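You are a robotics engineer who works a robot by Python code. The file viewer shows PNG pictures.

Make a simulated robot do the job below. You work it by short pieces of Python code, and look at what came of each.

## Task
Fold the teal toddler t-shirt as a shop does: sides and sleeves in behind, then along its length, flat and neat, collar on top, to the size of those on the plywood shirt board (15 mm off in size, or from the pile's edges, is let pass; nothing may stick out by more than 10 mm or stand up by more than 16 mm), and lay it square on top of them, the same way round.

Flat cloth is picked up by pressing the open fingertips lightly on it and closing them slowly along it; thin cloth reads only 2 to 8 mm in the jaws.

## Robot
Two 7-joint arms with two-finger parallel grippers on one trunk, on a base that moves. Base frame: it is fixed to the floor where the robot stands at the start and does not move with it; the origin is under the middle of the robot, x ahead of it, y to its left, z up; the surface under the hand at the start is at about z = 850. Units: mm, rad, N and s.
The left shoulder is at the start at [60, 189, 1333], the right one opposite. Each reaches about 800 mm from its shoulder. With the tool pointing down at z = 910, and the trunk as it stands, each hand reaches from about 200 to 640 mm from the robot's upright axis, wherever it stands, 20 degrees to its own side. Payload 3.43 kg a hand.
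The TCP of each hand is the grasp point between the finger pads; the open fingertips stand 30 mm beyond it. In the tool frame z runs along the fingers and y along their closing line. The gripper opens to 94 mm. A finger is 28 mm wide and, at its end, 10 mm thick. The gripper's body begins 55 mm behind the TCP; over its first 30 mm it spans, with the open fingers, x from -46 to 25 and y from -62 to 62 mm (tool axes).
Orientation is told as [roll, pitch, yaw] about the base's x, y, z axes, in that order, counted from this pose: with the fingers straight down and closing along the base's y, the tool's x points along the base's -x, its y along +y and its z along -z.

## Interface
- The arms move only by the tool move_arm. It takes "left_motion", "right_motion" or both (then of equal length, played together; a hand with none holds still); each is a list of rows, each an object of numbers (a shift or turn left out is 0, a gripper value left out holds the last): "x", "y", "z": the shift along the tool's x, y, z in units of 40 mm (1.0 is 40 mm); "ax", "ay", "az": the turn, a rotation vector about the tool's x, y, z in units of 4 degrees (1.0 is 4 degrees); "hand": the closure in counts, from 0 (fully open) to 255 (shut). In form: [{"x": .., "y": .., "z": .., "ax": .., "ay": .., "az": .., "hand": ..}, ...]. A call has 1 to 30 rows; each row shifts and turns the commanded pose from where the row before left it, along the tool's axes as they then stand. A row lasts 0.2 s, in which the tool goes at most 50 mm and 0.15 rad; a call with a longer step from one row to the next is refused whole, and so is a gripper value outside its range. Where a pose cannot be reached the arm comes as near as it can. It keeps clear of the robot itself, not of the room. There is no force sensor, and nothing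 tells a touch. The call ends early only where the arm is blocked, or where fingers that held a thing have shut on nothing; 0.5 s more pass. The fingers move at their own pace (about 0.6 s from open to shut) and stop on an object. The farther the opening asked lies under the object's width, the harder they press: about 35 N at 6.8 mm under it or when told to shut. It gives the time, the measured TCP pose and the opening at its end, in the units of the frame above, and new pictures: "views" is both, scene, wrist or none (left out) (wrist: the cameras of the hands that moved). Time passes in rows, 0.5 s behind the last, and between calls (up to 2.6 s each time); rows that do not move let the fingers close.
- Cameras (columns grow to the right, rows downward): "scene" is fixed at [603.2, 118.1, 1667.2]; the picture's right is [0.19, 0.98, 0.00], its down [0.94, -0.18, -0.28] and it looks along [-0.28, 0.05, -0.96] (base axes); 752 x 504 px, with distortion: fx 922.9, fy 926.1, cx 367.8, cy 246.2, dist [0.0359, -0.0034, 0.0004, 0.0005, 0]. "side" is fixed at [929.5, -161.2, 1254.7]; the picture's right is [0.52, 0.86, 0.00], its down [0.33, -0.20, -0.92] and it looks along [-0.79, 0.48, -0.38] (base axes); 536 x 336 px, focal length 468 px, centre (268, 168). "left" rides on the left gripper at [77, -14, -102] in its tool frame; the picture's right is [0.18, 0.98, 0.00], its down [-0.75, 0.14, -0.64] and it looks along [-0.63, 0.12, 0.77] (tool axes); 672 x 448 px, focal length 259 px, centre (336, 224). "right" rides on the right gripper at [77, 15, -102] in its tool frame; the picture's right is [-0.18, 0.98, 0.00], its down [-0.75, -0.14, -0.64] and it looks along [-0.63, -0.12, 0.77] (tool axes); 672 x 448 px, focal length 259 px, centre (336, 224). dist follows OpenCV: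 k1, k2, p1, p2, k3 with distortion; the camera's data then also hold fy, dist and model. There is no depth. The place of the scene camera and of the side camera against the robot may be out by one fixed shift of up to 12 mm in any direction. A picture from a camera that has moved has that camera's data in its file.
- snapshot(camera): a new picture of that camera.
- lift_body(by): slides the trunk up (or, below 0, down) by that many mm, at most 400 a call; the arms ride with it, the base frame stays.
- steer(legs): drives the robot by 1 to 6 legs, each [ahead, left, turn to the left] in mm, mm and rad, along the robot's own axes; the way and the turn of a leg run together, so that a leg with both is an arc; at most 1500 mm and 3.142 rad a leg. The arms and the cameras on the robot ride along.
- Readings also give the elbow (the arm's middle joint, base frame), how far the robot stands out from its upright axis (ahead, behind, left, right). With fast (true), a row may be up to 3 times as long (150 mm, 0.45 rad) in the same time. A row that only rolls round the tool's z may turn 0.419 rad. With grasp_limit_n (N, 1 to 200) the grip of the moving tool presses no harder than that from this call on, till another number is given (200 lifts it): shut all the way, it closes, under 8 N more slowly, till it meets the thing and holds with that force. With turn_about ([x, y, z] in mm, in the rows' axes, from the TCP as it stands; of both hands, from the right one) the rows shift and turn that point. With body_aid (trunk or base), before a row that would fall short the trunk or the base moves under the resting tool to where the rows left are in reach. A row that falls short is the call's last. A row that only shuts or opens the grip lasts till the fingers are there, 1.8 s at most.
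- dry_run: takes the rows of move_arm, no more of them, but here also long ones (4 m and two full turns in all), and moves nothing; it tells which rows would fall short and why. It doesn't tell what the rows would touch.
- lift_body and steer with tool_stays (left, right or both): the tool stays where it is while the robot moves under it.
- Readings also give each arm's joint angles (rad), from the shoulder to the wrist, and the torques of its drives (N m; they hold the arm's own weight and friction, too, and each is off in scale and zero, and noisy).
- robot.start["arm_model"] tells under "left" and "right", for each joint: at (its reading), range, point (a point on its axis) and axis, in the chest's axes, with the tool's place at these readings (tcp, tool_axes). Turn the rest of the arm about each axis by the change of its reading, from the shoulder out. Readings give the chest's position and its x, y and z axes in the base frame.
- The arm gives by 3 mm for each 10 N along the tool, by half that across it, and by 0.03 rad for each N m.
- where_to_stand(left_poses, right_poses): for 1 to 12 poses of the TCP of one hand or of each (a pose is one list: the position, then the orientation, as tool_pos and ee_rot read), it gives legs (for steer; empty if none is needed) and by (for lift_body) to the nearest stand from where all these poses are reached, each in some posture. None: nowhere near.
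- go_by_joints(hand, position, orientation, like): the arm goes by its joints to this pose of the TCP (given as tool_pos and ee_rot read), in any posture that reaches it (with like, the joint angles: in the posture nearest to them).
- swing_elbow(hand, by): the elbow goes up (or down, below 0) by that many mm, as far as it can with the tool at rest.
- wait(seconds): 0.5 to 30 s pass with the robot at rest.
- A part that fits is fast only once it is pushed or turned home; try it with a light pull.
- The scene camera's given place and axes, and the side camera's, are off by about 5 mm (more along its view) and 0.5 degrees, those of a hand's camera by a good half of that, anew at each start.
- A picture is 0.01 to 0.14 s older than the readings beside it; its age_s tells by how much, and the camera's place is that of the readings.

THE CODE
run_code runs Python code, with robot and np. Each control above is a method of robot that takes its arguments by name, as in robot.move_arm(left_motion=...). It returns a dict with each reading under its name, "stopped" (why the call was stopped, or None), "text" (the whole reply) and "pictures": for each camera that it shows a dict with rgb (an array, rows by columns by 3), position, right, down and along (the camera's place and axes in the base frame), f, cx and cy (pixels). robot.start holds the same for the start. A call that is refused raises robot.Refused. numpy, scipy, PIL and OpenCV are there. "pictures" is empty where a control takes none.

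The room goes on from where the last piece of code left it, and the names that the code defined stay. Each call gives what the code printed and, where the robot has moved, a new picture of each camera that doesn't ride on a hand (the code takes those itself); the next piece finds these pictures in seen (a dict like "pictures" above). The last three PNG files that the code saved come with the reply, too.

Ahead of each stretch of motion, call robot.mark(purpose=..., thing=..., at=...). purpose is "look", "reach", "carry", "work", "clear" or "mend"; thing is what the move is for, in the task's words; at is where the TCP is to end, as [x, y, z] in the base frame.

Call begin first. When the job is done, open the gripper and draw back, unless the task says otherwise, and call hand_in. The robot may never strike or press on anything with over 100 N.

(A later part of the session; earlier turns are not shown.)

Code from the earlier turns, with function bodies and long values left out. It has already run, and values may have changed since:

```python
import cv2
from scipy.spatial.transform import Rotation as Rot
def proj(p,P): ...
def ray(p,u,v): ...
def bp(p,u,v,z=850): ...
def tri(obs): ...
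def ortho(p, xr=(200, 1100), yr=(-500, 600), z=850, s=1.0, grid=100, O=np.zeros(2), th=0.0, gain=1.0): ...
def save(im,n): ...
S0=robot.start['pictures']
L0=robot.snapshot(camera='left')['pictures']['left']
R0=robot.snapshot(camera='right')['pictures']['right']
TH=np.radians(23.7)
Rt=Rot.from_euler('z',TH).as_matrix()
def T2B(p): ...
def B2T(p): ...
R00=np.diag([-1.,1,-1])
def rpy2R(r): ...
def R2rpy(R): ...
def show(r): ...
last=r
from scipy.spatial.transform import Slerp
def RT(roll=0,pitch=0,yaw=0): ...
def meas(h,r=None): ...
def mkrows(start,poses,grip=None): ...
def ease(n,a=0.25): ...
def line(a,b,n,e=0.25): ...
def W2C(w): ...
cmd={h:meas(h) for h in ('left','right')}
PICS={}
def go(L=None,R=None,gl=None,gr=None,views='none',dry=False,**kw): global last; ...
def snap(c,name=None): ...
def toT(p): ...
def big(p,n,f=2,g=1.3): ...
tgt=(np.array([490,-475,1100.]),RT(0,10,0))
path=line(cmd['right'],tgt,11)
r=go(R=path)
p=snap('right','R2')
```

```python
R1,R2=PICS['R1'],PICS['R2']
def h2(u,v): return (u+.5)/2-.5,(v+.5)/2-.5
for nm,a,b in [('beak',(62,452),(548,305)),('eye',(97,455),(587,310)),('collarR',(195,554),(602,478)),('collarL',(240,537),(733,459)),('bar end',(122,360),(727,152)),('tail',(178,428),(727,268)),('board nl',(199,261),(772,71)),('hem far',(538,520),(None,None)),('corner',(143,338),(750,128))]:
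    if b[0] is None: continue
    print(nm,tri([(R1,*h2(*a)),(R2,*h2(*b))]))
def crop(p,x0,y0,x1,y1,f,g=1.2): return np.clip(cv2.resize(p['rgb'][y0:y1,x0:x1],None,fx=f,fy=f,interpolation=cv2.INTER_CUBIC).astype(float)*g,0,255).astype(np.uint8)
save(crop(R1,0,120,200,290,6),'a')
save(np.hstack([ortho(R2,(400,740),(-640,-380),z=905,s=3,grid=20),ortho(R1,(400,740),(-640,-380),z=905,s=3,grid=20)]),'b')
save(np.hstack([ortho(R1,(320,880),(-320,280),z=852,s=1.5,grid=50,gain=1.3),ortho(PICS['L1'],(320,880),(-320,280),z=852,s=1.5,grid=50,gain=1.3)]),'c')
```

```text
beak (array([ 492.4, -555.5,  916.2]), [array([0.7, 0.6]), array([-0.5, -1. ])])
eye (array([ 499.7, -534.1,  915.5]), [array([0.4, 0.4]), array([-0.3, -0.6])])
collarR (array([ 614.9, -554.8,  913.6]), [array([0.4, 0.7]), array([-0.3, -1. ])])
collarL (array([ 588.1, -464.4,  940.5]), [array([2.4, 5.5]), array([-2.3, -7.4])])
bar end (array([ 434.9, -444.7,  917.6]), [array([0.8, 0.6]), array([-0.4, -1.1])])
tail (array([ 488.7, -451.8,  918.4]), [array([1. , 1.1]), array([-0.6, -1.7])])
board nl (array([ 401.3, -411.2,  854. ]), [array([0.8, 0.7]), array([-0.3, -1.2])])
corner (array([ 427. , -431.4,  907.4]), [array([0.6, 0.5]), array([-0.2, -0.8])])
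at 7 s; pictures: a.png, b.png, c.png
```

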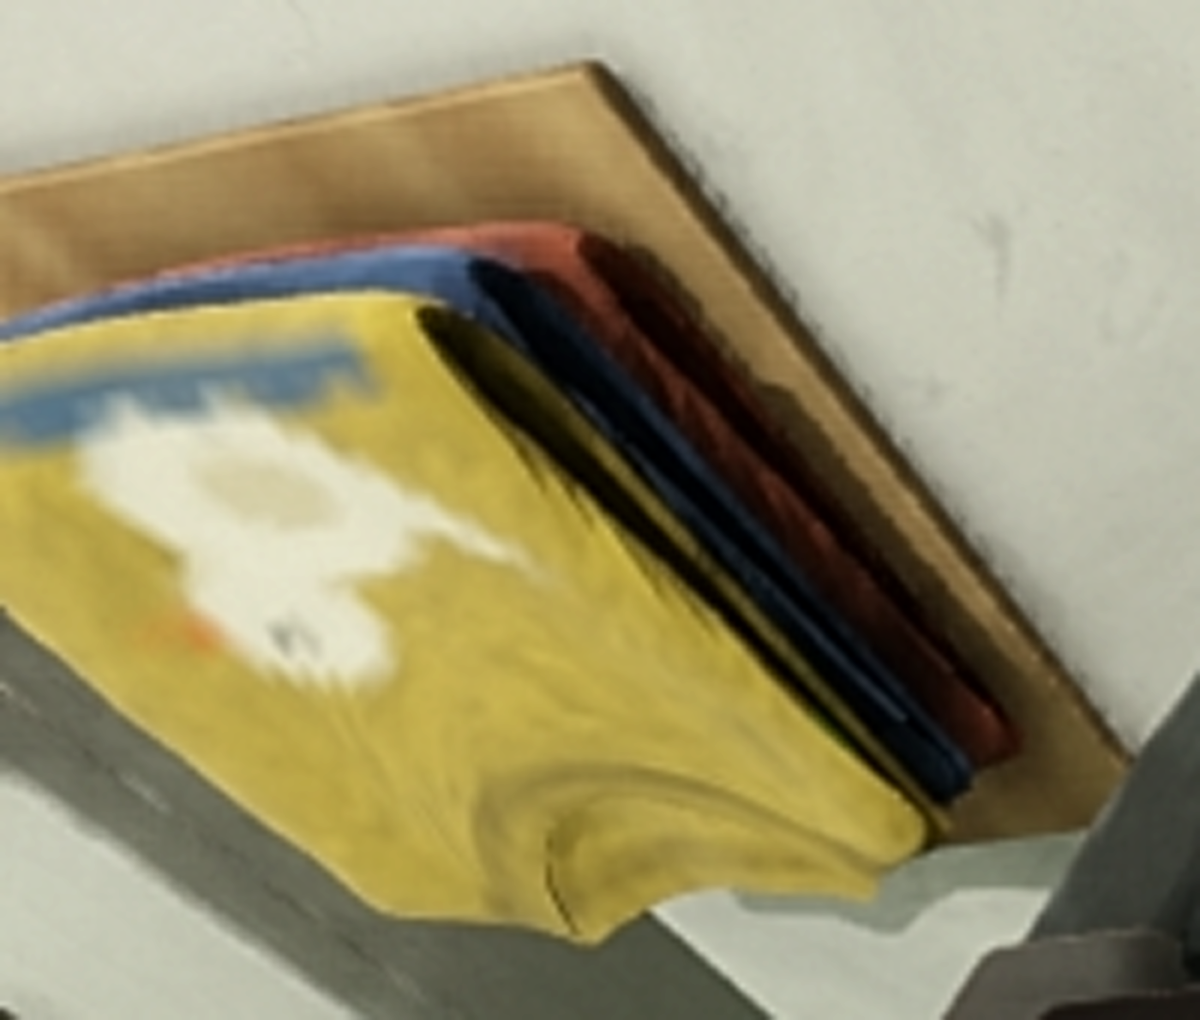

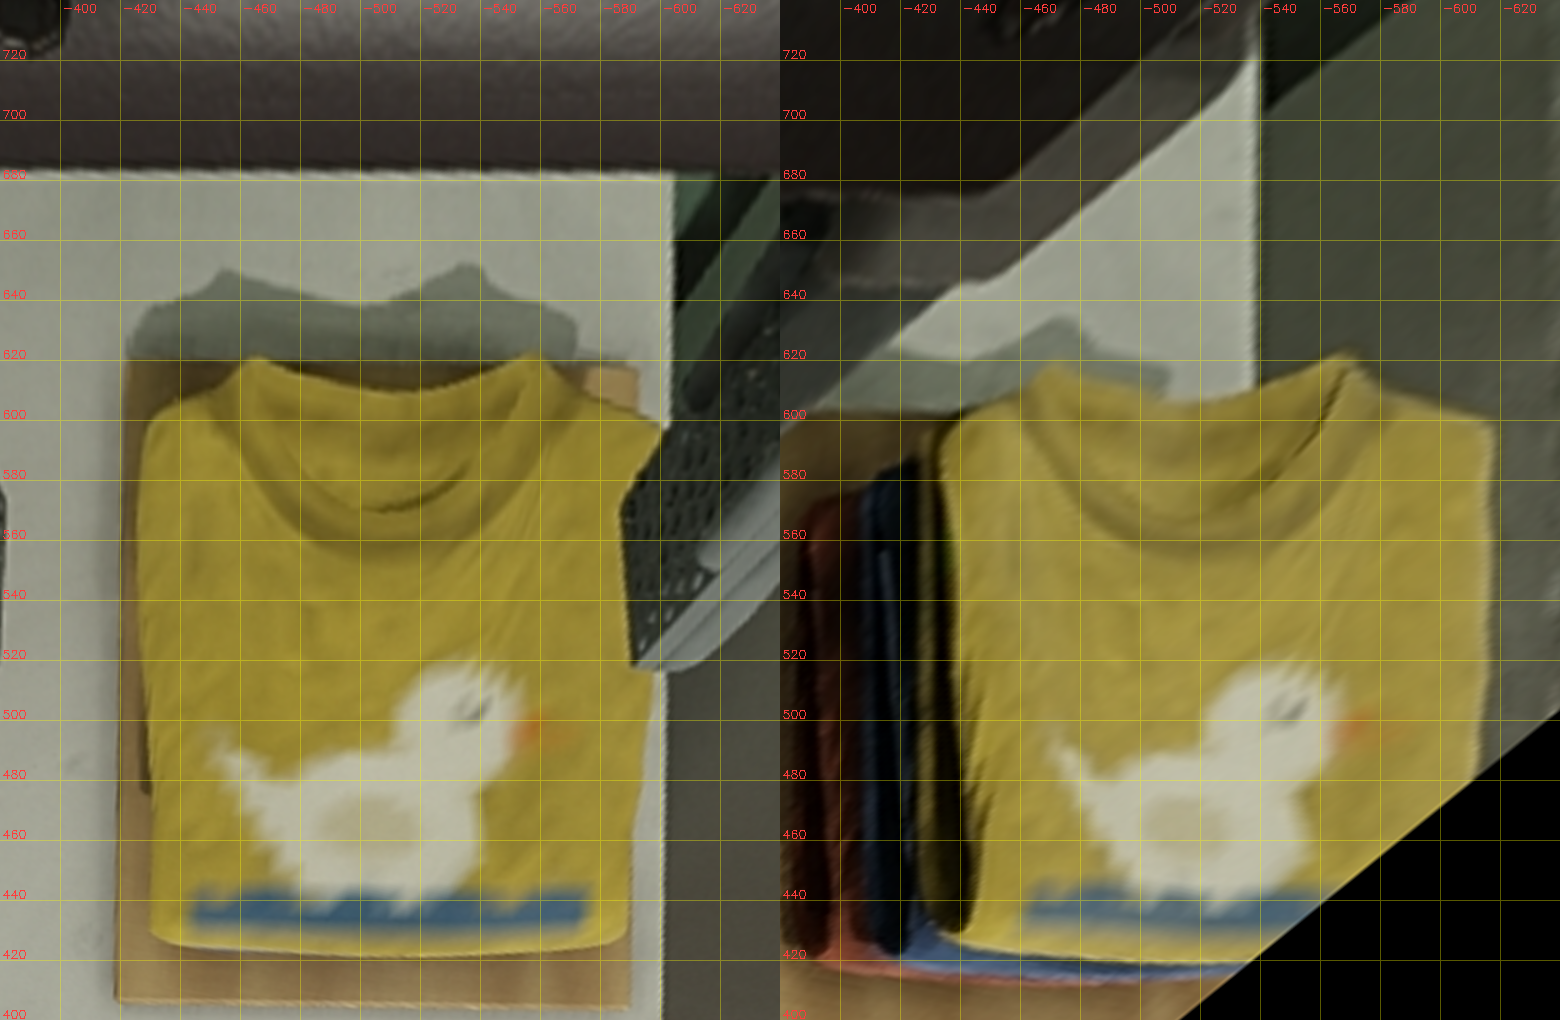

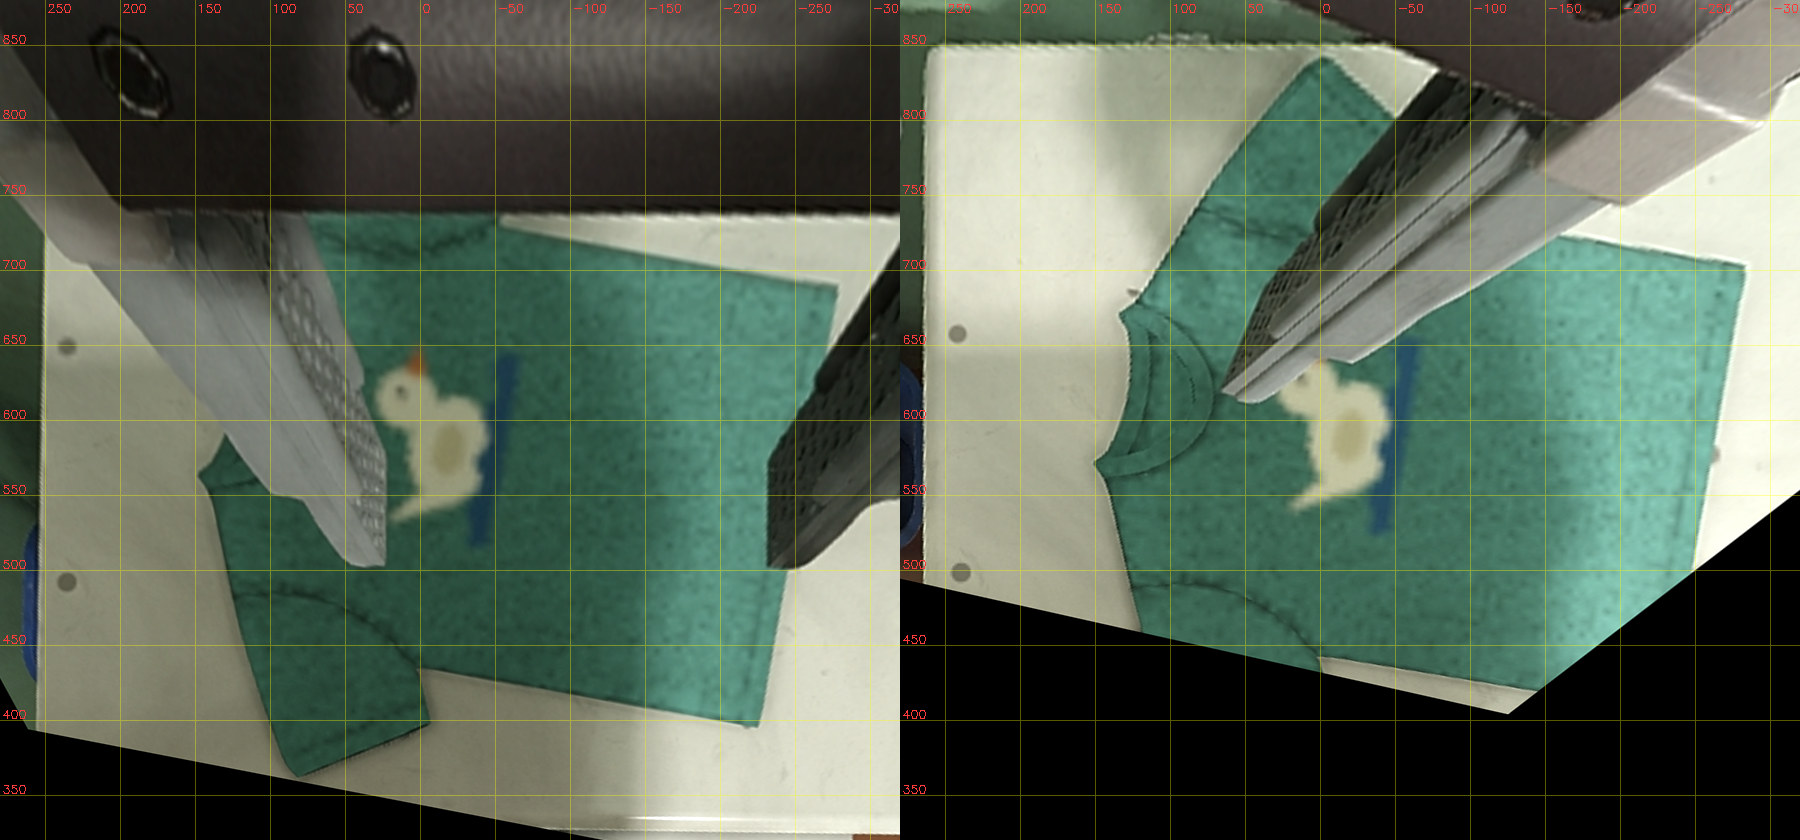

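```python
from scipy.optimize import least_squares
def h3(u,v): return (u+.5)/3-.5,(v+.5)/3-.5
OB={'sc0':dict(hn=(311,770),stn=(838,337),sbn=(723,497),an=(778,553),cn=(1220,602),cf=(1333,808),d1=(1271,375),eye=(1052,881),spot=(1337,853)),
'R1':dict(hn=(455,197),stn=(983,8),sbn=(808,124),an=(824,191),cn=(1026,335),d1=(1200,211),d2=(1114,411),eye=(843,421),hf=(538,520),af=(768,521),b1=(199,261),yeye=(97,455),ybar=(122,360)),
'L0':dict(cn=(603,206),cf=(621,345),d1=(717,28),d2=(757,298),hf=(204,464),an=(265,28),stf=(548,517),spot=(616,362)),
'R0':dict(hn=(685,339),sbn=(992,154),an=(1019,200),cn=(1302,236),cf=(1264,360),eye=(1092,385),d3=(751,491)),
'R2':dict(d3=(1011,314),af=(1257,475),sbf=(1220,513),stf=(1283,556),b1=(772,71),yeye=(587,310),ybar=(727,152)),
'si0':dict(hn=(449,969),stn=(803,652),sbn=(764,733),an=(828,752),cn=(1174,706),cf=(1348,777),d1=(1116,613),d2=(1380,687),eye=(1183,862))}
OBS={c:{k:(h3(*v) if c=='si0' else h2(*v)) for k,v in d.items()} for c,d in OB.items()}
def adj(p,x):
    # x: shift in camera axes (mm), rotvec in camera axes (deg)
    M=np.stack([p['right'],p['down'],p['along']],1); q=dict(p)
    q['position']=p['position']+M@x[:3]; N=M@Rot.from_rotvec(np.radians(x[3:6])).as_matrix()
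    q['right'],q['down'],q['along']=N.T; return q
names=sorted({k for d in OBS.values() for k in d})
X0={}
for k in names:
    for c in OBS:
        if k in OBS[c]: X0[k]=bp(PICS[c],*OBS[c][k],916 if k[0]=='y' else 852)
grp={'sc0':0,'si0':1,'L0':2,'R0':3,'R1':3,'R2':3}; hp=['L0','R0','R1','R2']
def unpack(x):
    G=x[:24].reshape(4,6);E=x[24:48].reshape(4,6);zt=x[48];P=x[49:].reshape(-1,3);return G,E,zt,P
def cams(x):
    G,E,zt,P=unpack(x); return {c:adj(PICS[c],G[grp[c]]+(E[hp.index(c)] if c in hp else 0)) for c in OBS}
def res(x):
    G,E,zt,P=unpack(x); C=cams(x); o=[]
    for c,d in OBS.items():
        for k,uv in d.items(): o+=list((proj(C[c],P[names.index(k)])-uv)/0.6)
    o+=list((G[:2]/[7,7,8,.4,.4,.4]).ravel())+list((G[2:]/[2,2,2.5,.25,.25,.25]).ravel())+list((E/[1.5,1.5,1.5,.2,.2,.2]).ravel())
    o.append((zt-850)/3)
    for i,k in enumerate(names):
        if k[0]=='y': continue
        if k=='b1': o.append((P[i,2]-zt-6)/4)
        else: o.append((P[i,2]-zt-(0 if k in('d1','d2','d3','spot') else 2))/0.7)
    return np.array(o)
x0=np.concatenate([np.zeros(48),[850],np.array([X0[k] for k in names]).ravel()])
sol=least_squares(res,x0,loss='soft_l1');G,E,zt,P=unpack(sol.x)
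np.set_printoptions(precision=2)
print(sol.cost,G,E,zt,sep='\n'); PT=dict(zip(names,P)); 
for k in names: print(k,PT[k])
C0=cams(sol.x)
np.set_printoptions(precision=1)
hc=(PT['hn']+PT['hf'])[:2]/2; cc=(PT['cn']+PT['cf'])[:2]/2; es=(cc-hc)/np.linalg.norm(cc-hc); el=np.array([es[1],-es[0]])
print(hc,es,np.degrees(np.arctan2(es[0],es[1])))
for k in names: print(k,'l,s',(PT[k][:2]-hc)@el,(PT[k][:2]-hc)@es)
save(np.hstack([ortho(C0['R2'],(380,680),(-640,-380),z=915,s=3,grid=20),ortho(C0['R2'],(380,680),(-640,-380),z=856,s=3,grid=20)]),'a')
ang=np.arctan2(es[1],es[0])
save(np.hstack([ortho(C0[c],(-20,420),(-260,260),z=zt+2,s=1.7,grid=50,O=hc,th=ang,gain=1.4) for c in ('sc0','R1')]),'b')
```

```text
31.12314170533932
[[ 2.68 -0.28  3.57  0.11 -0.17  0.02]
 [-0.19  0.72  3.94 -0.16  0.37 -0.01]
 [-0.6  -0.45 -0.88  0.27 -0.11  0.25]
 [-0.15  0.78  0.43 -0.21  0.2  -0.09]]
[[-0.33 -0.25 -0.31  0.14 -0.07  0.14]
 [ 0.14 -0.13 -0.77  0.01  0.12 -0.01]
 [ 0.23  0.26  0.27 -0.07  0.07 -0.01]
 [-0.46  0.29  0.62 -0.05 -0.07 -0.04]]
850.1986902882186
af [737.65 -50.98 852.28]
an [437.85   2.59 852.33]
b1 [ 405.11 -411.89  853.08]
cf [665.84 134.16 852.46]
cn [566.8  151.59 851.76]
d1 [495.16 239.87 850.14]
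d2 [654.54 241.24 850.13]
d3 [ 570.77 -260.44  850.28]
eye [622.87  18.51 852.24]
hf [ 693.3  -277.09  852.34]
hn [ 400.34 -223.69  851.91]
sbf [774.65 -65.86 852.2 ]
sbn [400.69  -5.17 852.84]
spot [681.44 124.51 850.12]
stf [834.68   3.94 852.08]
stn [365.7   83.78 852.05]
ybar [ 438.49 -445.3   916.82]
yeye [ 503.85 -534.86  914.45]
[ 546.8 -250.4] [0.2 1. ] 10.022049259248233
af l,s 153.21767128764725 229.577979632302
an l,s -151.33659905801807 230.15250777593243
b1 l,s -111.44032712285328 -183.69063074485373
cf l,s 50.27951202297114 399.3984633561861
cn l,s -50.27951202297114 399.324263338875
d1 l,s -136.19364011375274 473.793993425753
d2 l,s 20.51791468277997 502.88115291383036
d3 l,s 25.33562136744794 -5.722024578833961
eye l,s 28.08886102466366 278.02899944683264
hf l,s 148.8871367918614 -0.8001554955709486
hn l,s -148.8871367918614 0.8001554955709206
sbf l,s 192.24237609262278 221.36753855003042
sbn l,s -186.58042278276594 216.05314324083648
spot l,s 67.32097019541027 392.61257449111815
stf l,s 239.2083034114647 300.54686078582756
stn l,s -236.5096797328867 297.55809391814415
ybar l,s -72.75772792028992 -210.7905160263152
yeye l,s 7.185514694099621 -287.601329309732
at 7 s; pictures: a.png, b.png
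```

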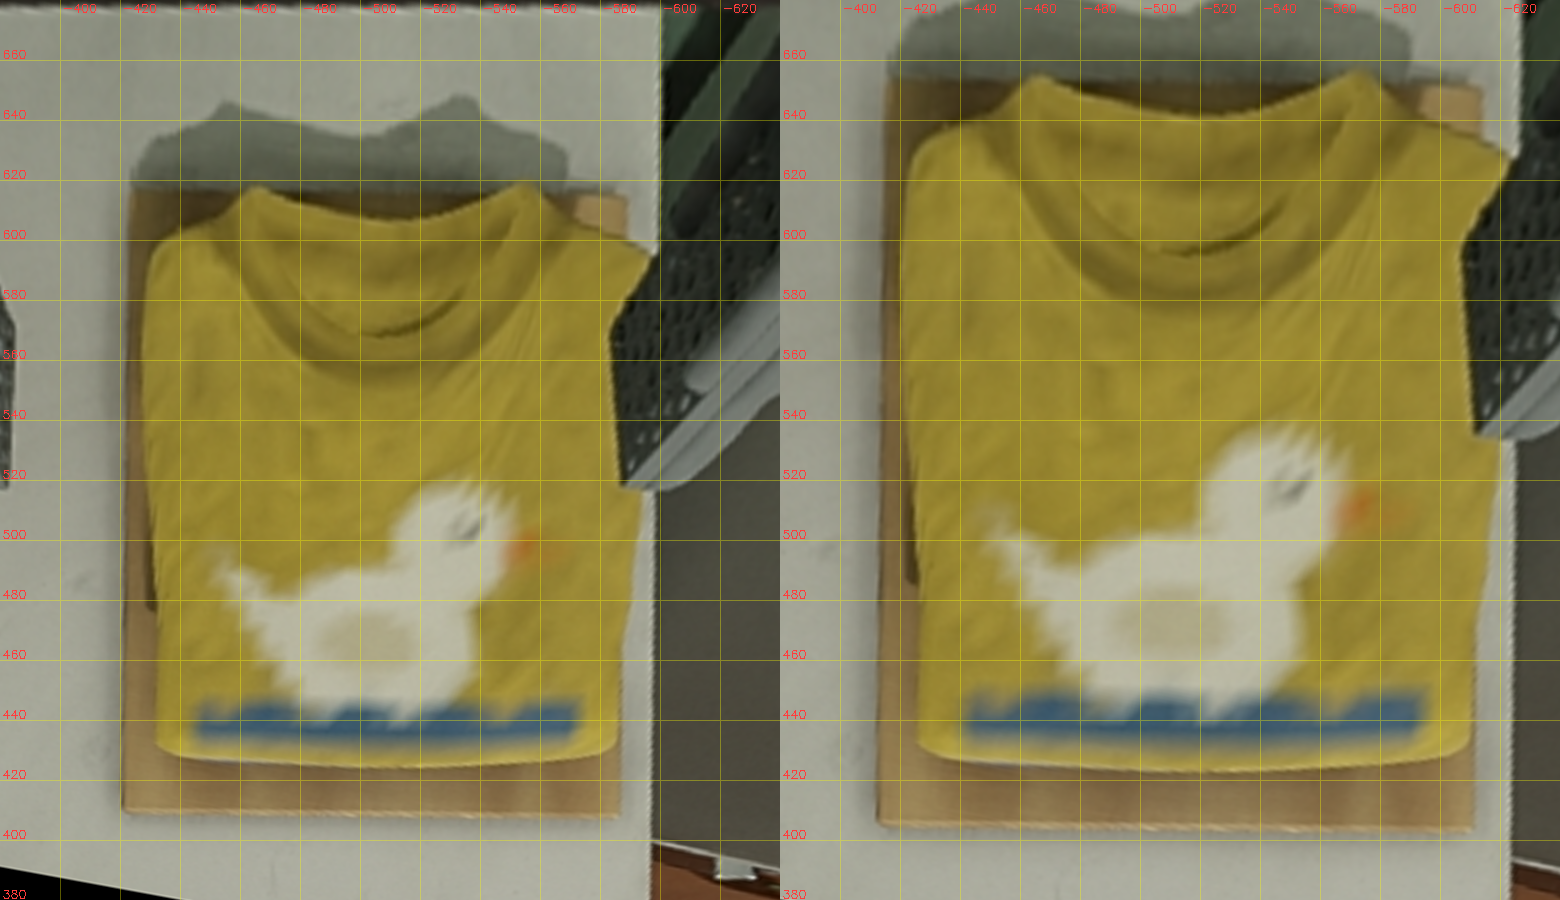

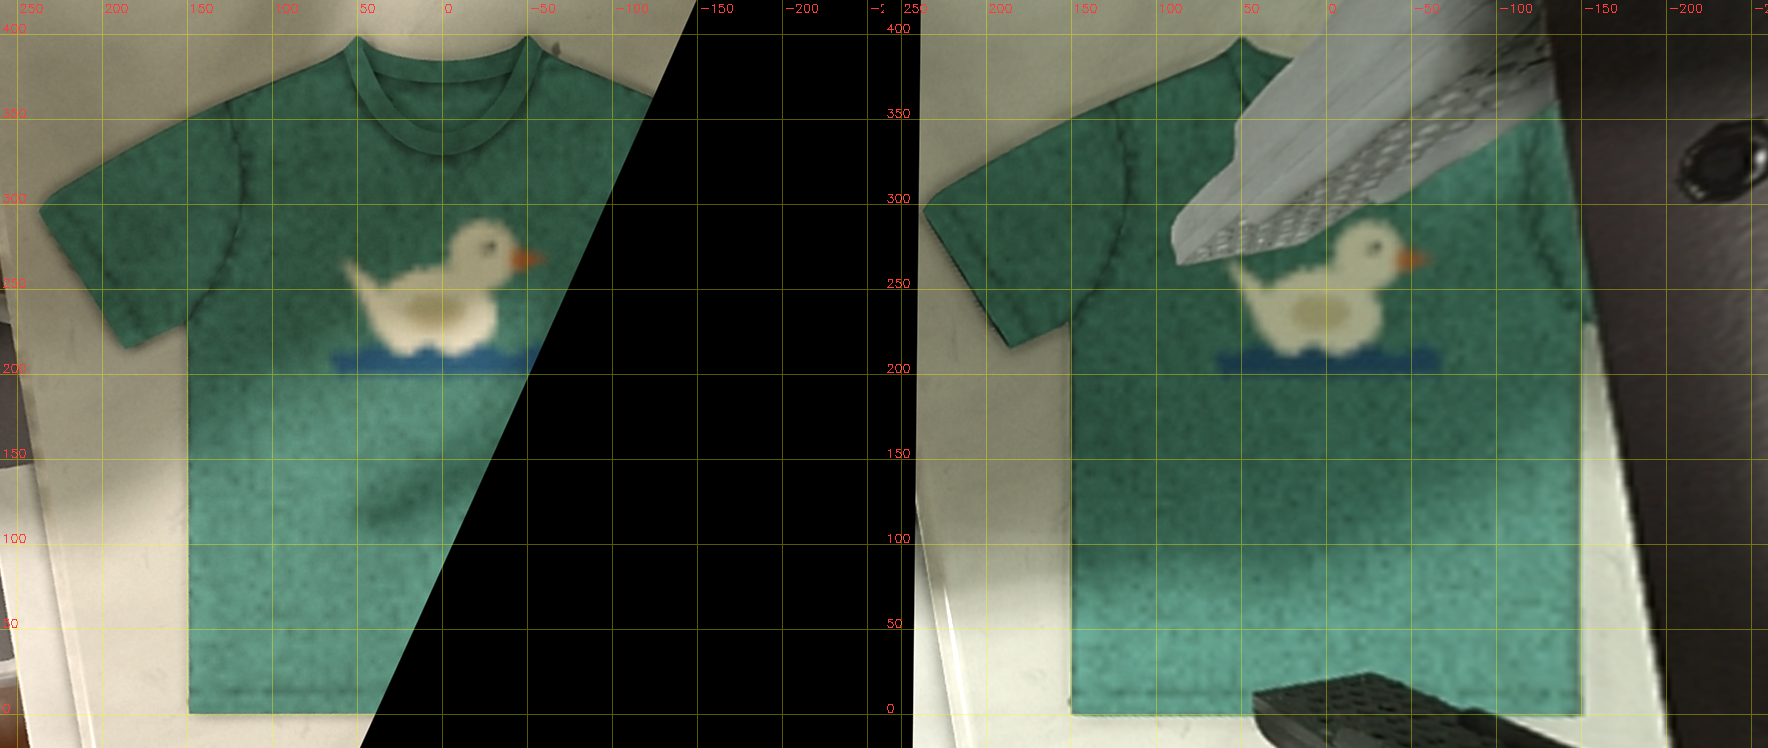

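```python
ZT=850.
CAL={'scene':G[0].copy(),'side':G[1].copy(),'left':G[2]+0.5*E[0],'right':G[3].copy()}
def csnap(c,name=None):
    p=adj(snap(c),CAL[c])
    if name: PICS[name]=p
    return p
def axes(phi):
    f=np.radians(phi); return np.array([np.cos(f),-np.sin(f),0]),np.array([np.sin(f),np.cos(f),0])   # e_l (away), e_s (to collar)
def ori(phi,yaw0,tilt=0):
    # tilt>0: fingers point along +e_l
    a,s=axes(phi); return Rot.from_rotvec(-s*np.radians(tilt)).as_matrix()@RT(0,0,yaw0-phi)
def FT(p,R): return (np.asarray(p,float)-30*R[:,2],R)
def ridge(mid,phi,a,h,tilt,D):
    el_,es_=axes(phi); c=np.array([mid[0],mid[1],ZT+h])+a*el_
    return FT(c+es_*D/2,ori(phi,-90,tilt)),FT(c-es_*D/2,ori(phi,90,tilt))
print(ori(0,90,45)[:,2])
phi0=10.02; L1_=-86; sL,sR=358,17; D0=sL-sR
el0,es0=axes(phi0); mid0=hc+(L1_*el0+(sL+sR)/2*es0)[:2]; print(mid0)
for phi,mid in [(20,(440,30)),(28,(460,30))]:
    print('--- phi',phi)
    seq=[ridge(mid0,phi0,0,60,0,D0),ridge(mid0,phi0,0,0,0,D0),ridge(mid,phi,-40,330,0,D0),ridge(mid,phi,170,150,0,D0),ridge(mid,phi,90,70,30,D0),ridge(mid,phi,15,12,50,D0),ridge(mid,phi,-30,50,50,D0)]
    a,s=axes(phi); c=np.array([*mid,ZT])+82*a+5*s
    for h in (100,0,220):
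        seq.append((FT(c-66*a+[0,0,h],RT(0,0,-phi)),FT(c+66*a+[0,0,h],RT(0,0,180-phi))))
    print([x[0] for x in seq[-2]])
    go(L=[x[0] for x in seq],R=[x[1] for x in seq],dry=True)
```

```text
[ 0.7  0.  -0.7]
[494.8 -50.8]
--- phi 20
[array([456.7,  29.2, 880. ]), array([580.8, -15.9, 880. ])]
left hand would fall short: row 5, 6, 7, 8, 10 (row 5: joint 3, 7 at its end (1 is at the shoulder); short by 10.0 mm and 0.052 rad; another posture of the arm reaches the last pose; with body_aid the robot looks for a place from which the rows are in reach)
right hand would fall short: row 6, 7, 8 (row 6: the arm would meet the robot's body; short by 26.0 mm and 0.087 rad; another posture of the arm reaches the last pose; with body_aid the robot looks for a place from which the rows are in reach)
--- phi 28
[array([476.5,  26.9, 880. ]), array([593. , -35.1, 880. ])]
left hand would fall short: row 4, 6, 7, 8, 9, 10 (row 4: joint 6 at its end (1 is at the shoulder); short by 4.0 mm and 0.0 rad; another posture of the arm reaches the last pose; with body_aid the robot looks for a place from which the rows are in reach)
right hand would fall short: row 6, 7, 8 (row 6: the arm would meet the robot's body; short by 29.0 mm and 0.105 rad; another posture of the arm reaches the last pose; with body_aid the robot looks for a place from which the rows are in reach)
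at 7 s; pictures: scene, side
```

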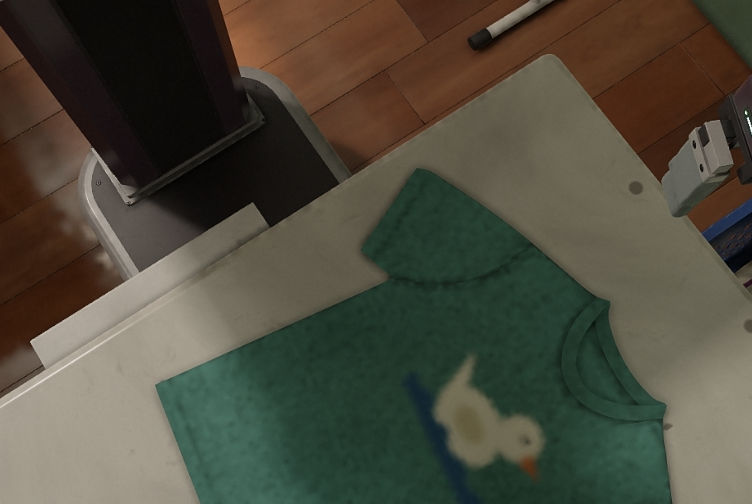

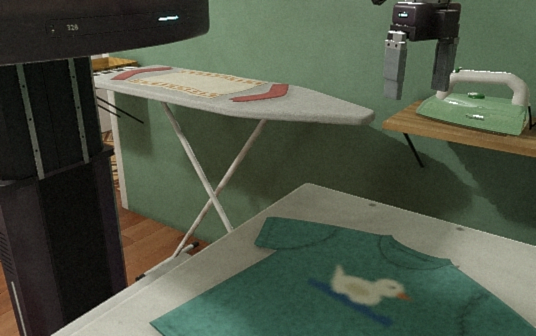

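```python
def dry(seq):
    a=dict(left_motion=mkrows(cmd['left'],[x[0] for x in seq]),right_motion=mkrows(cmd['right'],[x[1] for x in seq]))
    try: r=robot.dry_run(**a)
    except robot.Refused as e: print('REF',e); return
    print('   ',r['text'].replace('another posture of the arm reaches the last pose; with body_aid the robot looks for a place from which the rows are in reach','').replace('\n','\n    ')); return r
for phi,mid in [(10,(470,20)),(20,(470,0)),(20,(470,-100)),(30,(480,0)),(30,(470,-100))]:
    a,s=axes(phi); c=np.array([*mid,ZT])+82*a+5*s
    seq=[(FT(c-66*a+[0,0,h]+[0,150*(h==101),0],RT(0,0,-phi)),FT(c+66*a+[0,0,h],RT(0,0,(180-phi)))) for h in (101,100,0,220)]
    print('U3',phi,mid,seq[2][0][0],seq[2][1][0]); r=dry(seq)
print(r.keys())
```

```text
U3 10 (470, 20) [486.6  22.1 880. ] [616.6  -0.8 880. ]
    right hand would fall short: row 3 (row 3: the arm would meet the robot's body; short by 14.0 mm and 0.0 rad; )
U3 20 (470, 0) [486.7  -0.8 880. ] [610.8 -45.9 880. ]
    every row is in reach
U3 20 (470, -100) [ 486.7 -100.8  880. ] [ 610.8 -145.9  880. ]
    every row is in reach
U3 30 (480, 0) [496.4  -3.7 880. ] [610.7 -69.7 880. ]
    every row is in reach
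U3 30 (470, -100) [ 486.4 -103.7  880. ] [ 600.7 -169.7  880. ]
    every row is in reach
dict_keys(['stopped', 'text', 'every row is in reach', 'pictures'])
at 7 s; pictures: scene, side
```

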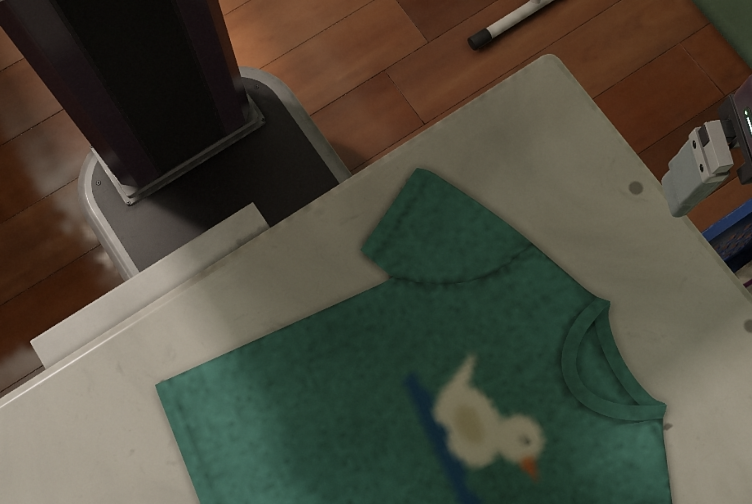

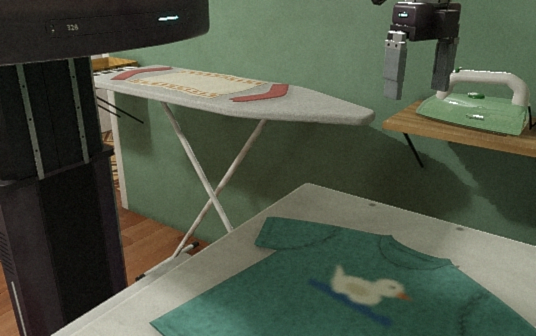

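```python
def ridge(mid,phi,a,h,tilt,D,yl=-90,yr=90):
    el_,es_=axes(phi); c=np.array([mid[0],mid[1],ZT+h])+a*el_
    return FT(c+es_*D/2,ori(phi,yl,tilt)),FT(c-es_*D/2,ori(phi,yr,tilt))
for phi,mid in [(22,(470,0)),(22,(480,-40))]:
  for tl in (25,35,45):
    for yl,yr in ((-90,90),(90,90),(90,-90)):
        k=dict(D=D0,yl=yl,yr=yr)
        seq=[ridge(mid0,phi0,0,60,0,**k),ridge(mid0,phi0,0,0,0,**k),ridge(mid,phi,-40,330,0,**k),ridge(mid,phi,170,150,10,**k),ridge(mid,phi,90,70,(10+tl)/2,**k),ridge(mid,phi,15,12,tl,**k),ridge(mid,phi,-25,30,tl,**k)]
        print(phi,mid,tl,yl,yr); dry(seq)
```

```text
22 (470, 0) 25 -90 90
    left hand would fall short: row 6, 7 (row 6: joint 3, 7 at its end (1 is at the shoulder); short by 14.0 mm and 0.035 rad; )
22 (470, 0) 25 90 90
    every row is in reach
22 (470, 0) 25 90 -90
    right hand would fall short: row 5, 6, 7 (row 5: joint 3, 7 at its end (1 is at the shoulder); short by 10.0 mm and 0.017 rad; )
22 (470, 0) 35 -90 90
    left hand would fall short: row 6, 7 (row 6: joint 3, 7 at its end (1 is at the shoulder); short by 60.0 mm and 0.122 rad; )
22 (470, 0) 35 90 90
    every row is in reach
22 (470, 0) 35 90 -90
    right hand would fall short: row 5, 6, 7 (row 5: joint 3, 7 at its end (1 is at the shoulder); short by 34.0 mm and 0.07 rad; )
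22 (470, 0) 45 -90 90
    left hand would fall short: row 6, 7 (row 6: joint 3, 7 at its end (1 is at the shoulder); short by 89.0 mm and 0.262 rad; )
    right hand would fall short: row 7 (row 7: the arm would meet the robot's body; short by 27.0 mm and 0.0 rad; the last pose is in reach with the trunk moved by -250.0 mm; with body_aid the robot looks for a place from which the rows are in reach)
22 (470, 0) 45 90 90
    right hand would fall short: row 7 (row 7: the arm would meet the robot's body; short by 27.0 mm and 0.0 rad; the last pose is in reach with the trunk moved by -250.0 mm; with body_aid the robot looks for a place from which the rows are in reach)
22 (470, 0) 45 90 -90
    right hand would fall short: row 5, 6, 7 (row 5: joint 3, 7 at its end (1 is at the shoulder); short by 51.0 mm and 0.14 rad; the last pose is in reach with the trunk moved by -250.0 mm; with body_aid the robot looks for a place from which the rows are in reach)
22 (480, -40) 25 -90 90
    left hand would fall short: row 6, 7 (row 6: joint 3, 7 at its end (1 is at the shoulder); short by 5.0 mm and 0.017 rad; )
22 (480, -40) 25 90 90
    every row is in reach
22 (480, -40) 25 90 -90
    right hand would fall short: row 6, 7 (row 6: joint 3, 7 at its end (1 is at the shoulder); short by 100.0 mm and 0.14 rad; )
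22 (480, -40) 35 -90 90
    left hand would fall short: row 6, 7 (row 6: joint 3, 7 at its end (1 is at the shoulder); short by 50.0 mm and 0.105 rad; )
22 (480, -40) 35 90 90
    every row is in reach
22 (480, -40) 35 90 -90
    right hand would fall short: row 5, 6, 7 (row 5: joint 3, 7 at its end (1 is at the shoulder); short by 27.0 mm and 0.052 rad; )
22 (480, -40) 45 -90 90
    left hand would fall short: row 6, 7 (row 6: joint 3, 7 at its end (1 is at the shoulder); short by 80.0 mm and 0.244 rad; )
    right hand would fall short: row 7 (row 7: the arm would meet the robot's body; short by 6.0 mm and 0.0 rad; the last pose is in reach with the trunk moved by -250.0 mm; with body_aid the robot looks for a place from which the rows are in reach)
22 (480, -40) 45 90 90
    right hand would fall short: row 7 (row 7: the arm would meet the robot's body; short by 6.0 mm and 0.0 rad; the last pose is in reach with the trunk moved by -250.0 mm; with body_aid the robot looks for a place from which the rows are in reach)
22 (480, -40) 45 90 -90
    right hand would fall short: row 5, 6, 7 (row 5: joint 3, 7 at its end (1 is at the shoulder); short by 44.0 mm and 0.122 rad; )
at 7 s; pictures: scene, side
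```

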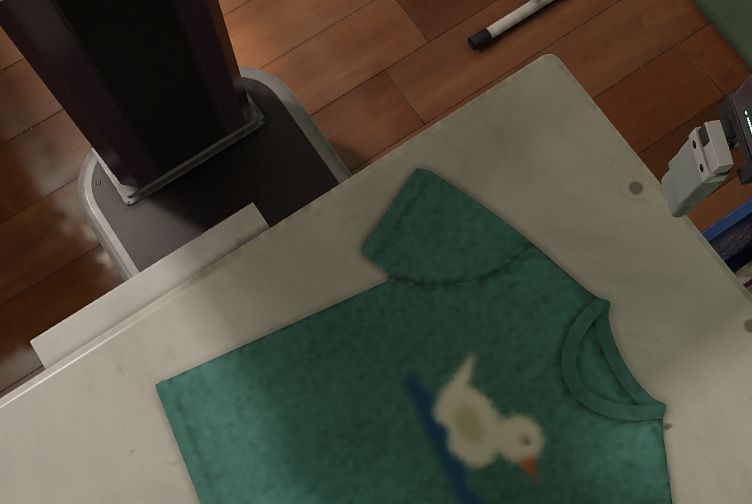

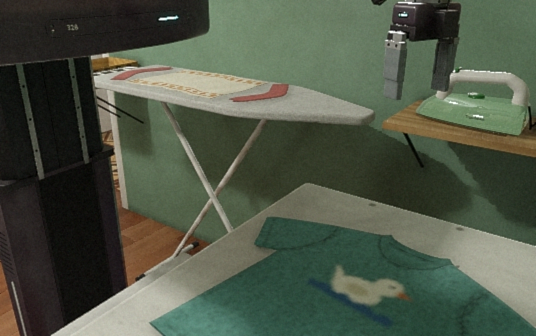

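```python
def ridge(mid,phi,a,h,tilt,D=None,yl=90,yr=90):
    D=D or D0
    el_,es_=axes(phi); c=np.array([mid[0],mid[1],ZT+h])+a*el_
    return FT(c+es_*D/2,ori(phi,yl,tilt)),FT(c-es_*D/2,ori(phi,yr,tilt))
tl,tr=ridge(mid0,phi0,0,35,0)
n=17
PL=line(cmd['left'],tl,n);PR=line(cmd['right'],tr,n)
g=[W2C(w) for w in np.interp(np.arange(n),[0,4,12,n],[94,94,42,42])]
robot.mark(purpose='reach',thing='teal toddler t-shirt, near side fold line',at=T2B(tl[0]).tolist())
r=go(L=PL,R=PR,gl=g,gr=g)
print(tl[0],tr[0], r['left_joint torques'], r['right_joint torques'])
pl=csnap('left','L2');pr=csnap('right','R3')
def markup(p,pts,f=2,g=1.4):
    im=np.clip(cv2.resize(p['rgb'],None,fx=f,fy=f,interpolation=cv2.INTER_CUBIC).astype(float)*g,0,255).astype(np.uint8)
    for q in pts:
        u,v=(proj(p,q)+.5)*f-.5
        if abs(u)<5000 and abs(v)<5000: cv2.circle(im,(int(round(u)),int(round(v))),3,(255,0,0),-1)
    return im
def tips(h,w=None):
    p,R=meas(h); w=last[h+'_gripper_width'] if w is None else w
    return [p+R@np.array([x,y,30]) for x in(-14,14) for y in(-w/2,w/2)]
def down(pts): return [np.array([q[0],q[1],852]) for q in pts]
save(markup(pl,tips('left')+down(tips('left'))+[PT['cn'],PT['cf'],PT['d1'],PT['d2']]),'a')
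save(markup(pr,tips('right')+down(tips('right'))+[PT['hn'],PT['d3'],PT['an'],PT['eye']]),'b')
```

```text
left T [524.2 116.3 916.1] rpy [ 0.1  0.  79.9] w 42.3 q [-0.045, 1.143, 0.332, 1.456, 0.002, 0.211, 1.438]
right T [ 464.2 -219.4  916. ] rpy [ 0.1  0.  79.8] w 42.0 q [-0.072, 1.077, 0.372, 1.691, -0.169, 0.0, -1.152]
stopped None t 11.8 base [83.3, -26.2, 0.42] chest [85.4, -22.7, 1332.5]
[524.4 117.1 915. ] [ 465.1 -218.7  915. ] [0.15, -14.38, -7.79, -0.65, -0.07, -0.03, 0.0] [-1.11, -12.85, -8.22, -0.95, 0.07, -0.15, -0.03]
at 12 s; pictures: scene, side, a.png, b.png
```

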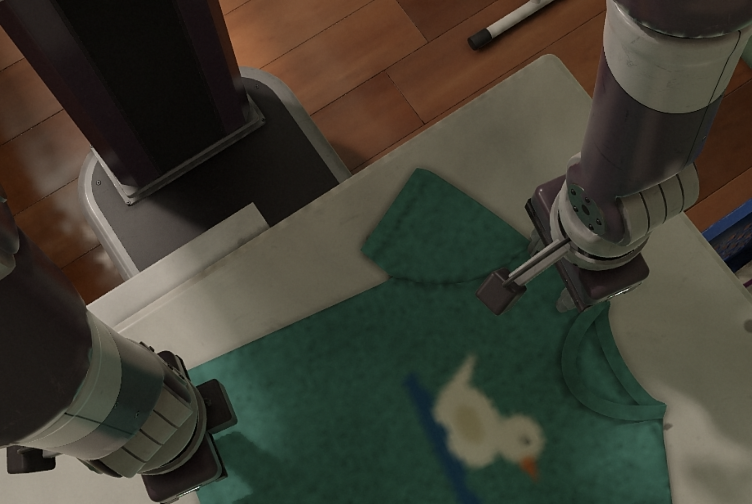

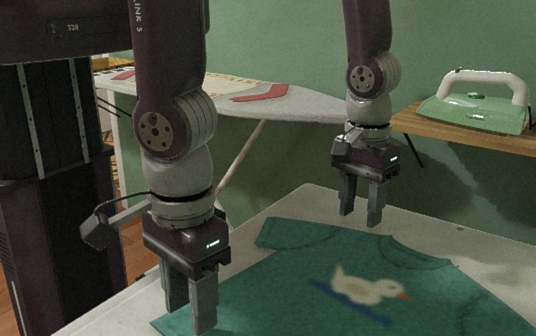

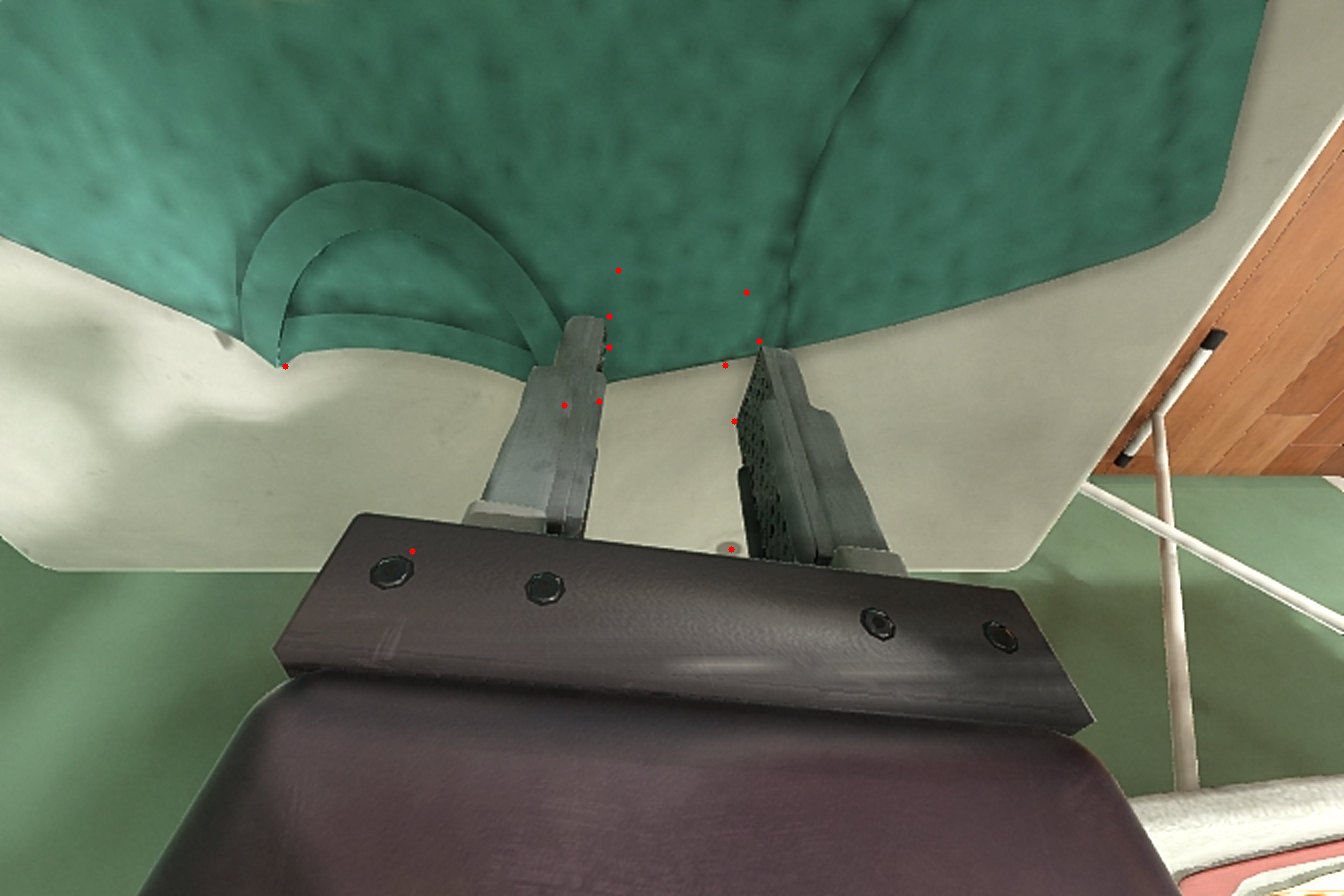

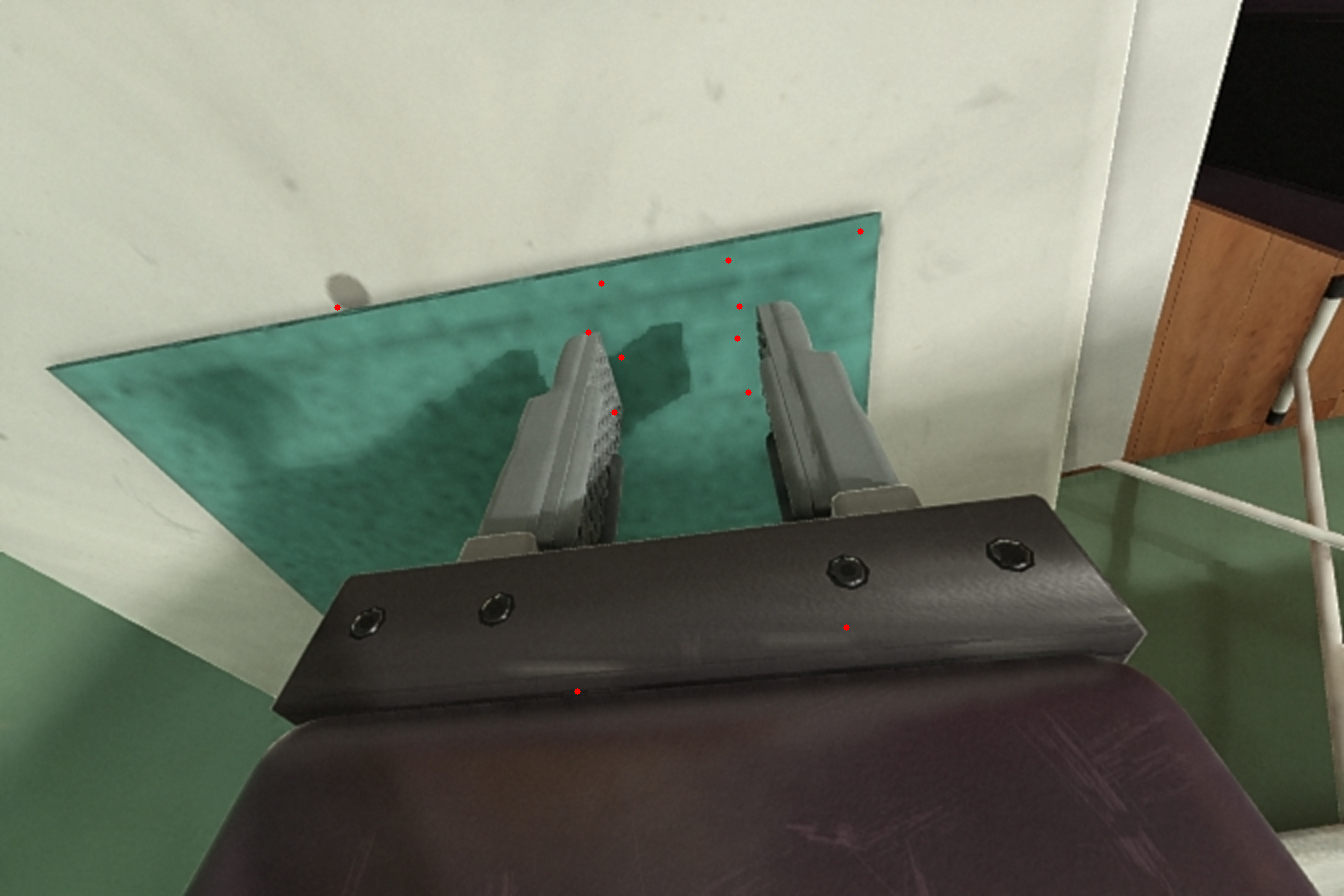

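```python
def mount(h):
    p=snap(h); t,R=meas(h); q=dict(p)
    q['position']=R.T@(p['position']-t)
    for k in('right','down','along'): q[k]=R.T@p[k]
    return q
MT={h:mount(h) for h in('left','right')}
for h in MT: print({k:np.round(v,3).tolist() for k,v in MT[h].items() if k in('position','right','down','along')})
FO={'left':[(42.3,14,-1,607,317),(42.3,14,1,763,347),(42.3,-14,1,735,422),(94,14,-1,508,304),(94,14,1,846,363),(94,-14,1,814,433)],
    'right':[(42,14,-1,595,333),(42,-14,-1,620,410),(42,14,1,757,306),(94,14,-1,511,349),(94,-14,-1,541,423),(94,14,1,856,291),(94,-14,1,853,376)]}
PICS['L2']=snap('left');PICS['R3']=snap('right')
OBS['L2']={k:h2(*v) for k,v in dict(cf=(279,367),stn=(1216,208),d1=(728,549),spot=(226,341)).items()}
OBS['R3']={k:h2(*v) for k,v in dict(hn=(880,213),hf=(48,369),d3=(348,292)).items()}
grp.update(L2=2,R3=3); hp=['L0','R0','R1','R2','L2','R3']; NE=len(hp)
def unpack(x):
    G=x[:24].reshape(4,6);E=x[24:24+6*NE].reshape(NE,6);k=24+6*NE;return G,E,x[k],x[k+3:].reshape(-1,3)
def res(x):
    G,E,zt,P=unpack(x); C=cams(x); o=[]; dg,hw=x[25+6*NE:27+6*NE]
    for c,d in OBS.items():
        for k,uv in d.items(): o+=list((proj(C[c],P[names.index(k)])-uv)/(1.0 if c in('L2','R3') else .6))
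    for i,h in((2,'left'),(3,'right')):
        m=adj(MT[h],G[i])
        for w,xx,sg,u,v in FO[h]: o+=list((proj(m,[np.sign(xx)*(14+hw),sg*(w/2+dg),30])-h2(u,v))/1.0)
    o+=list((G[:2]/[7,7,8,.4,.4,.4]).ravel())+list((G[2:]/[2,2,2.5,.25,.25,.25]).ravel())+list((E/[2,2,2,.2,.2,.2]).ravel())
    o+=[(zt-850)/3,dg/1.5,hw/1.5]
    for i,k in enumerate(names):
        if k[0]=='y': continue
        if k=='b1': o.append((P[i,2]-zt-6)/4)
        else: o.append((P[i,2]-zt-(0 if k in('d1','d2','d3','spot') else 2))/0.7)
    return np.array(o)
x0=np.concatenate([np.zeros(24+6*NE),[850,0,0],np.array([PT[k] for k in names]).ravel()])
sol=least_squares(res,x0,loss='soft_l1');G,E,zt,P=unpack(sol.x)
np.set_printoptions(precision=2)
print(sol.cost,G,E,zt,sol.x[25+6*NE:27+6*NE],sep='\n'); PT=dict(zip(names,P)); C0=cams(sol.x)
np.set_printoptions(precision=1)
hc=(PT['hn']+PT['hf'])[:2]/2; cc=(PT['cn']+PT['cf'])[:2]/2; es=(cc-hc)/np.linalg.norm(cc-hc); el=np.array([es[1],-es[0]])
for k in names: print(k,PT[k],'l,s',np.array([(PT[k][:2]-hc)@el,(PT[k][:2]-hc)@es]))
CAL={'scene':G[0].copy(),'side':G[1].copy(),'left':G[2].copy(),'right':G[3].copy()}
for h,c in(('left','L2'),('right','R3')):
    m=adj(MT[h],CAL[h]); Mm=np.stack([m[k] for k in('right','down','along')],1); Mw=np.stack([C0[c][k] for k in('right','down','along')],1)
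    Rw=Mw@Mm.T; tip=C0[c]['position']+Rw@(np.array([0,0,30])-m['position'])
    print(h,'true tip',tip,'told',meas(h)[0]-[0,0,30],'l,s',(tip[:2]-hc)@el,(tip[:2]-hc)@es,'h',tip[2]-zt)
```

```text
{'position': [76.676, -14.49, -100.515], 'right': [0.185, 0.983, -0.001], 'down': [-0.754, 0.142, -0.641], 'along': [-0.63, 0.119, 0.768]}
{'position': [77.377, 14.609, -100.871], 'right': [-0.184, 0.983, 0.001], 'down': [-0.754, -0.141, -0.641], 'along': [-0.63, -0.119, 0.767]}
45.147945010528595
[[ 1.06 -1.23  1.41  0.03 -0.26 -0.13]
 [-1.55  1.01  0.93 -0.17  0.26 -0.07]
 [-0.62 -1.24 -1.8   0.29 -0.13  0.24]
 [-3.99  0.8   0.89 -0.23  0.29 -0.15]]
[[-1.82  0.03 -0.3   0.14 -0.05  0.05]
 [ 0.15  0.28 -1.37 -0.01  0.13 -0.01]
 [ 0.31 -0.11 -0.81 -0.05  0.13 -0.01]
 [-0.48  0.31  0.85 -0.04 -0.02 -0.06]
 [ 0.68 -0.81  3.24 -0.01 -0.09  0.33]
 [-1.68  1.42  0.12 -0.03 -0.05  0.01]]
850.0161541527934
[ 1.04 -0.56]
af [736.8 -53.1 852.1] l,s [153.4 229.9]
an [436.5   0.2 852. ] l,s [-151.6  230.6]
b1 [ 404.8 -415.3  852.5] l,s [-111.2 -184.1]
cf [664.8 132.7 852.3] l,s [ 50.4 400.5]
cn [565.5 149.8 851.5] l,s [-50.4 400.2]
d1 [493.6 238.2 849.8] l,s [-136.4  474.8]
d2 [653.3 239.8 849.9] l,s [ 20.5 504. ]
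d3 [ 569.9 -263.4  850.1] l,s [25.3 -6.1]
eye [621.9  16.4 852. ] l,s [ 28.2 278.5]
hf [ 692.8 -279.3  852.3] l,s [149.   -0.5]
hn [ 399.4 -226.9  851.6] l,s [-149.     0.5]
sbf [773.9 -67.9 852. ] l,s [192.4 221.7]
sbn [399.3  -7.8 852.6] l,s [-186.9  216.3]
spot [680.3 123.3 850. ] l,s [ 67.3 393.9]
stf [834.    2.3 851.9] l,s [239.5 301.3]
stn [363.9  80.6 852.2] l,s [-237.1  297.3]
ybar [ 438.2 -448.7  916.3] l,s [ -72.5 -211.3]
yeye [ 503.9 -538.1  913.8] l,s [   7.6 -288.1]
left true tip [523.5 117.8 883.1] told [524.2 116.3 886.1] l,s -86.19442338890552 361.4482057606991 h 33.084145204609285
right true tip [ 466.3 -218.9  886.8] told [ 464.2 -219.4  886. ] l,s -84.54266478687049 19.953357042276632 h 36.83127856972601
at 12 s; pictures: none, as the robot has not moved
```

```python
tl=(cmd['left'][0]-4*es0+[0,0,0],cmd['left'][1]); tr=(cmd['right'][0]-3*es0-2*el0,cmd['right'][1])
tl[0][2]=882.0; tr[0][2]=879.0
tq0=(np.array(last['left_joint torques']),np.array(last['right_joint torques']))
robot.mark(purpose='reach',thing='teal toddler t-shirt, near side fold line',at=T2B(tl[0]).tolist())
r=go(L=line(cmd['left'],tl,5,.45),R=line(cmd['right'],tr,5,.45))
print(tl[0],tr[0]); print(np.array(r['left_joint torques'])-tq0[0],np.array(r['right_joint torques'])-tq0[1])
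pl=csnap('left','L3');pr=csnap('right','R4')
save(np.hstack([crop(pl,230,100,450,260,4,1.5),crop(pr,230,100,450,260,4,1.5)]),'a')
```

```text
left T [523.2 112.2 884.4] rpy [-0.1  0.  79.9] w 42.3 q [-0.056, 1.244, 0.328, 1.37, 0.002, 0.195, 1.447]
right T [ 461.5 -222.7  881.9] rpy [ 0.  -0.1 79.8] w 42.0 q [-0.059, 1.168, 0.414, 1.578, -0.141, -0.019, -1.189]
stopped None t 13.1 base [83.3, -26.2, 0.42] chest [84.0, -23.1, 1332.7]
[523.7 113.2 882. ] [ 462.6 -221.3  879. ]
[ 0.1  1.7  0.8  0.   0.1  0.  -0.1] [0.  1.6 2.  0.3 0.  0.2 0. ]
at 13 s; pictures: scene, side, a.png
```

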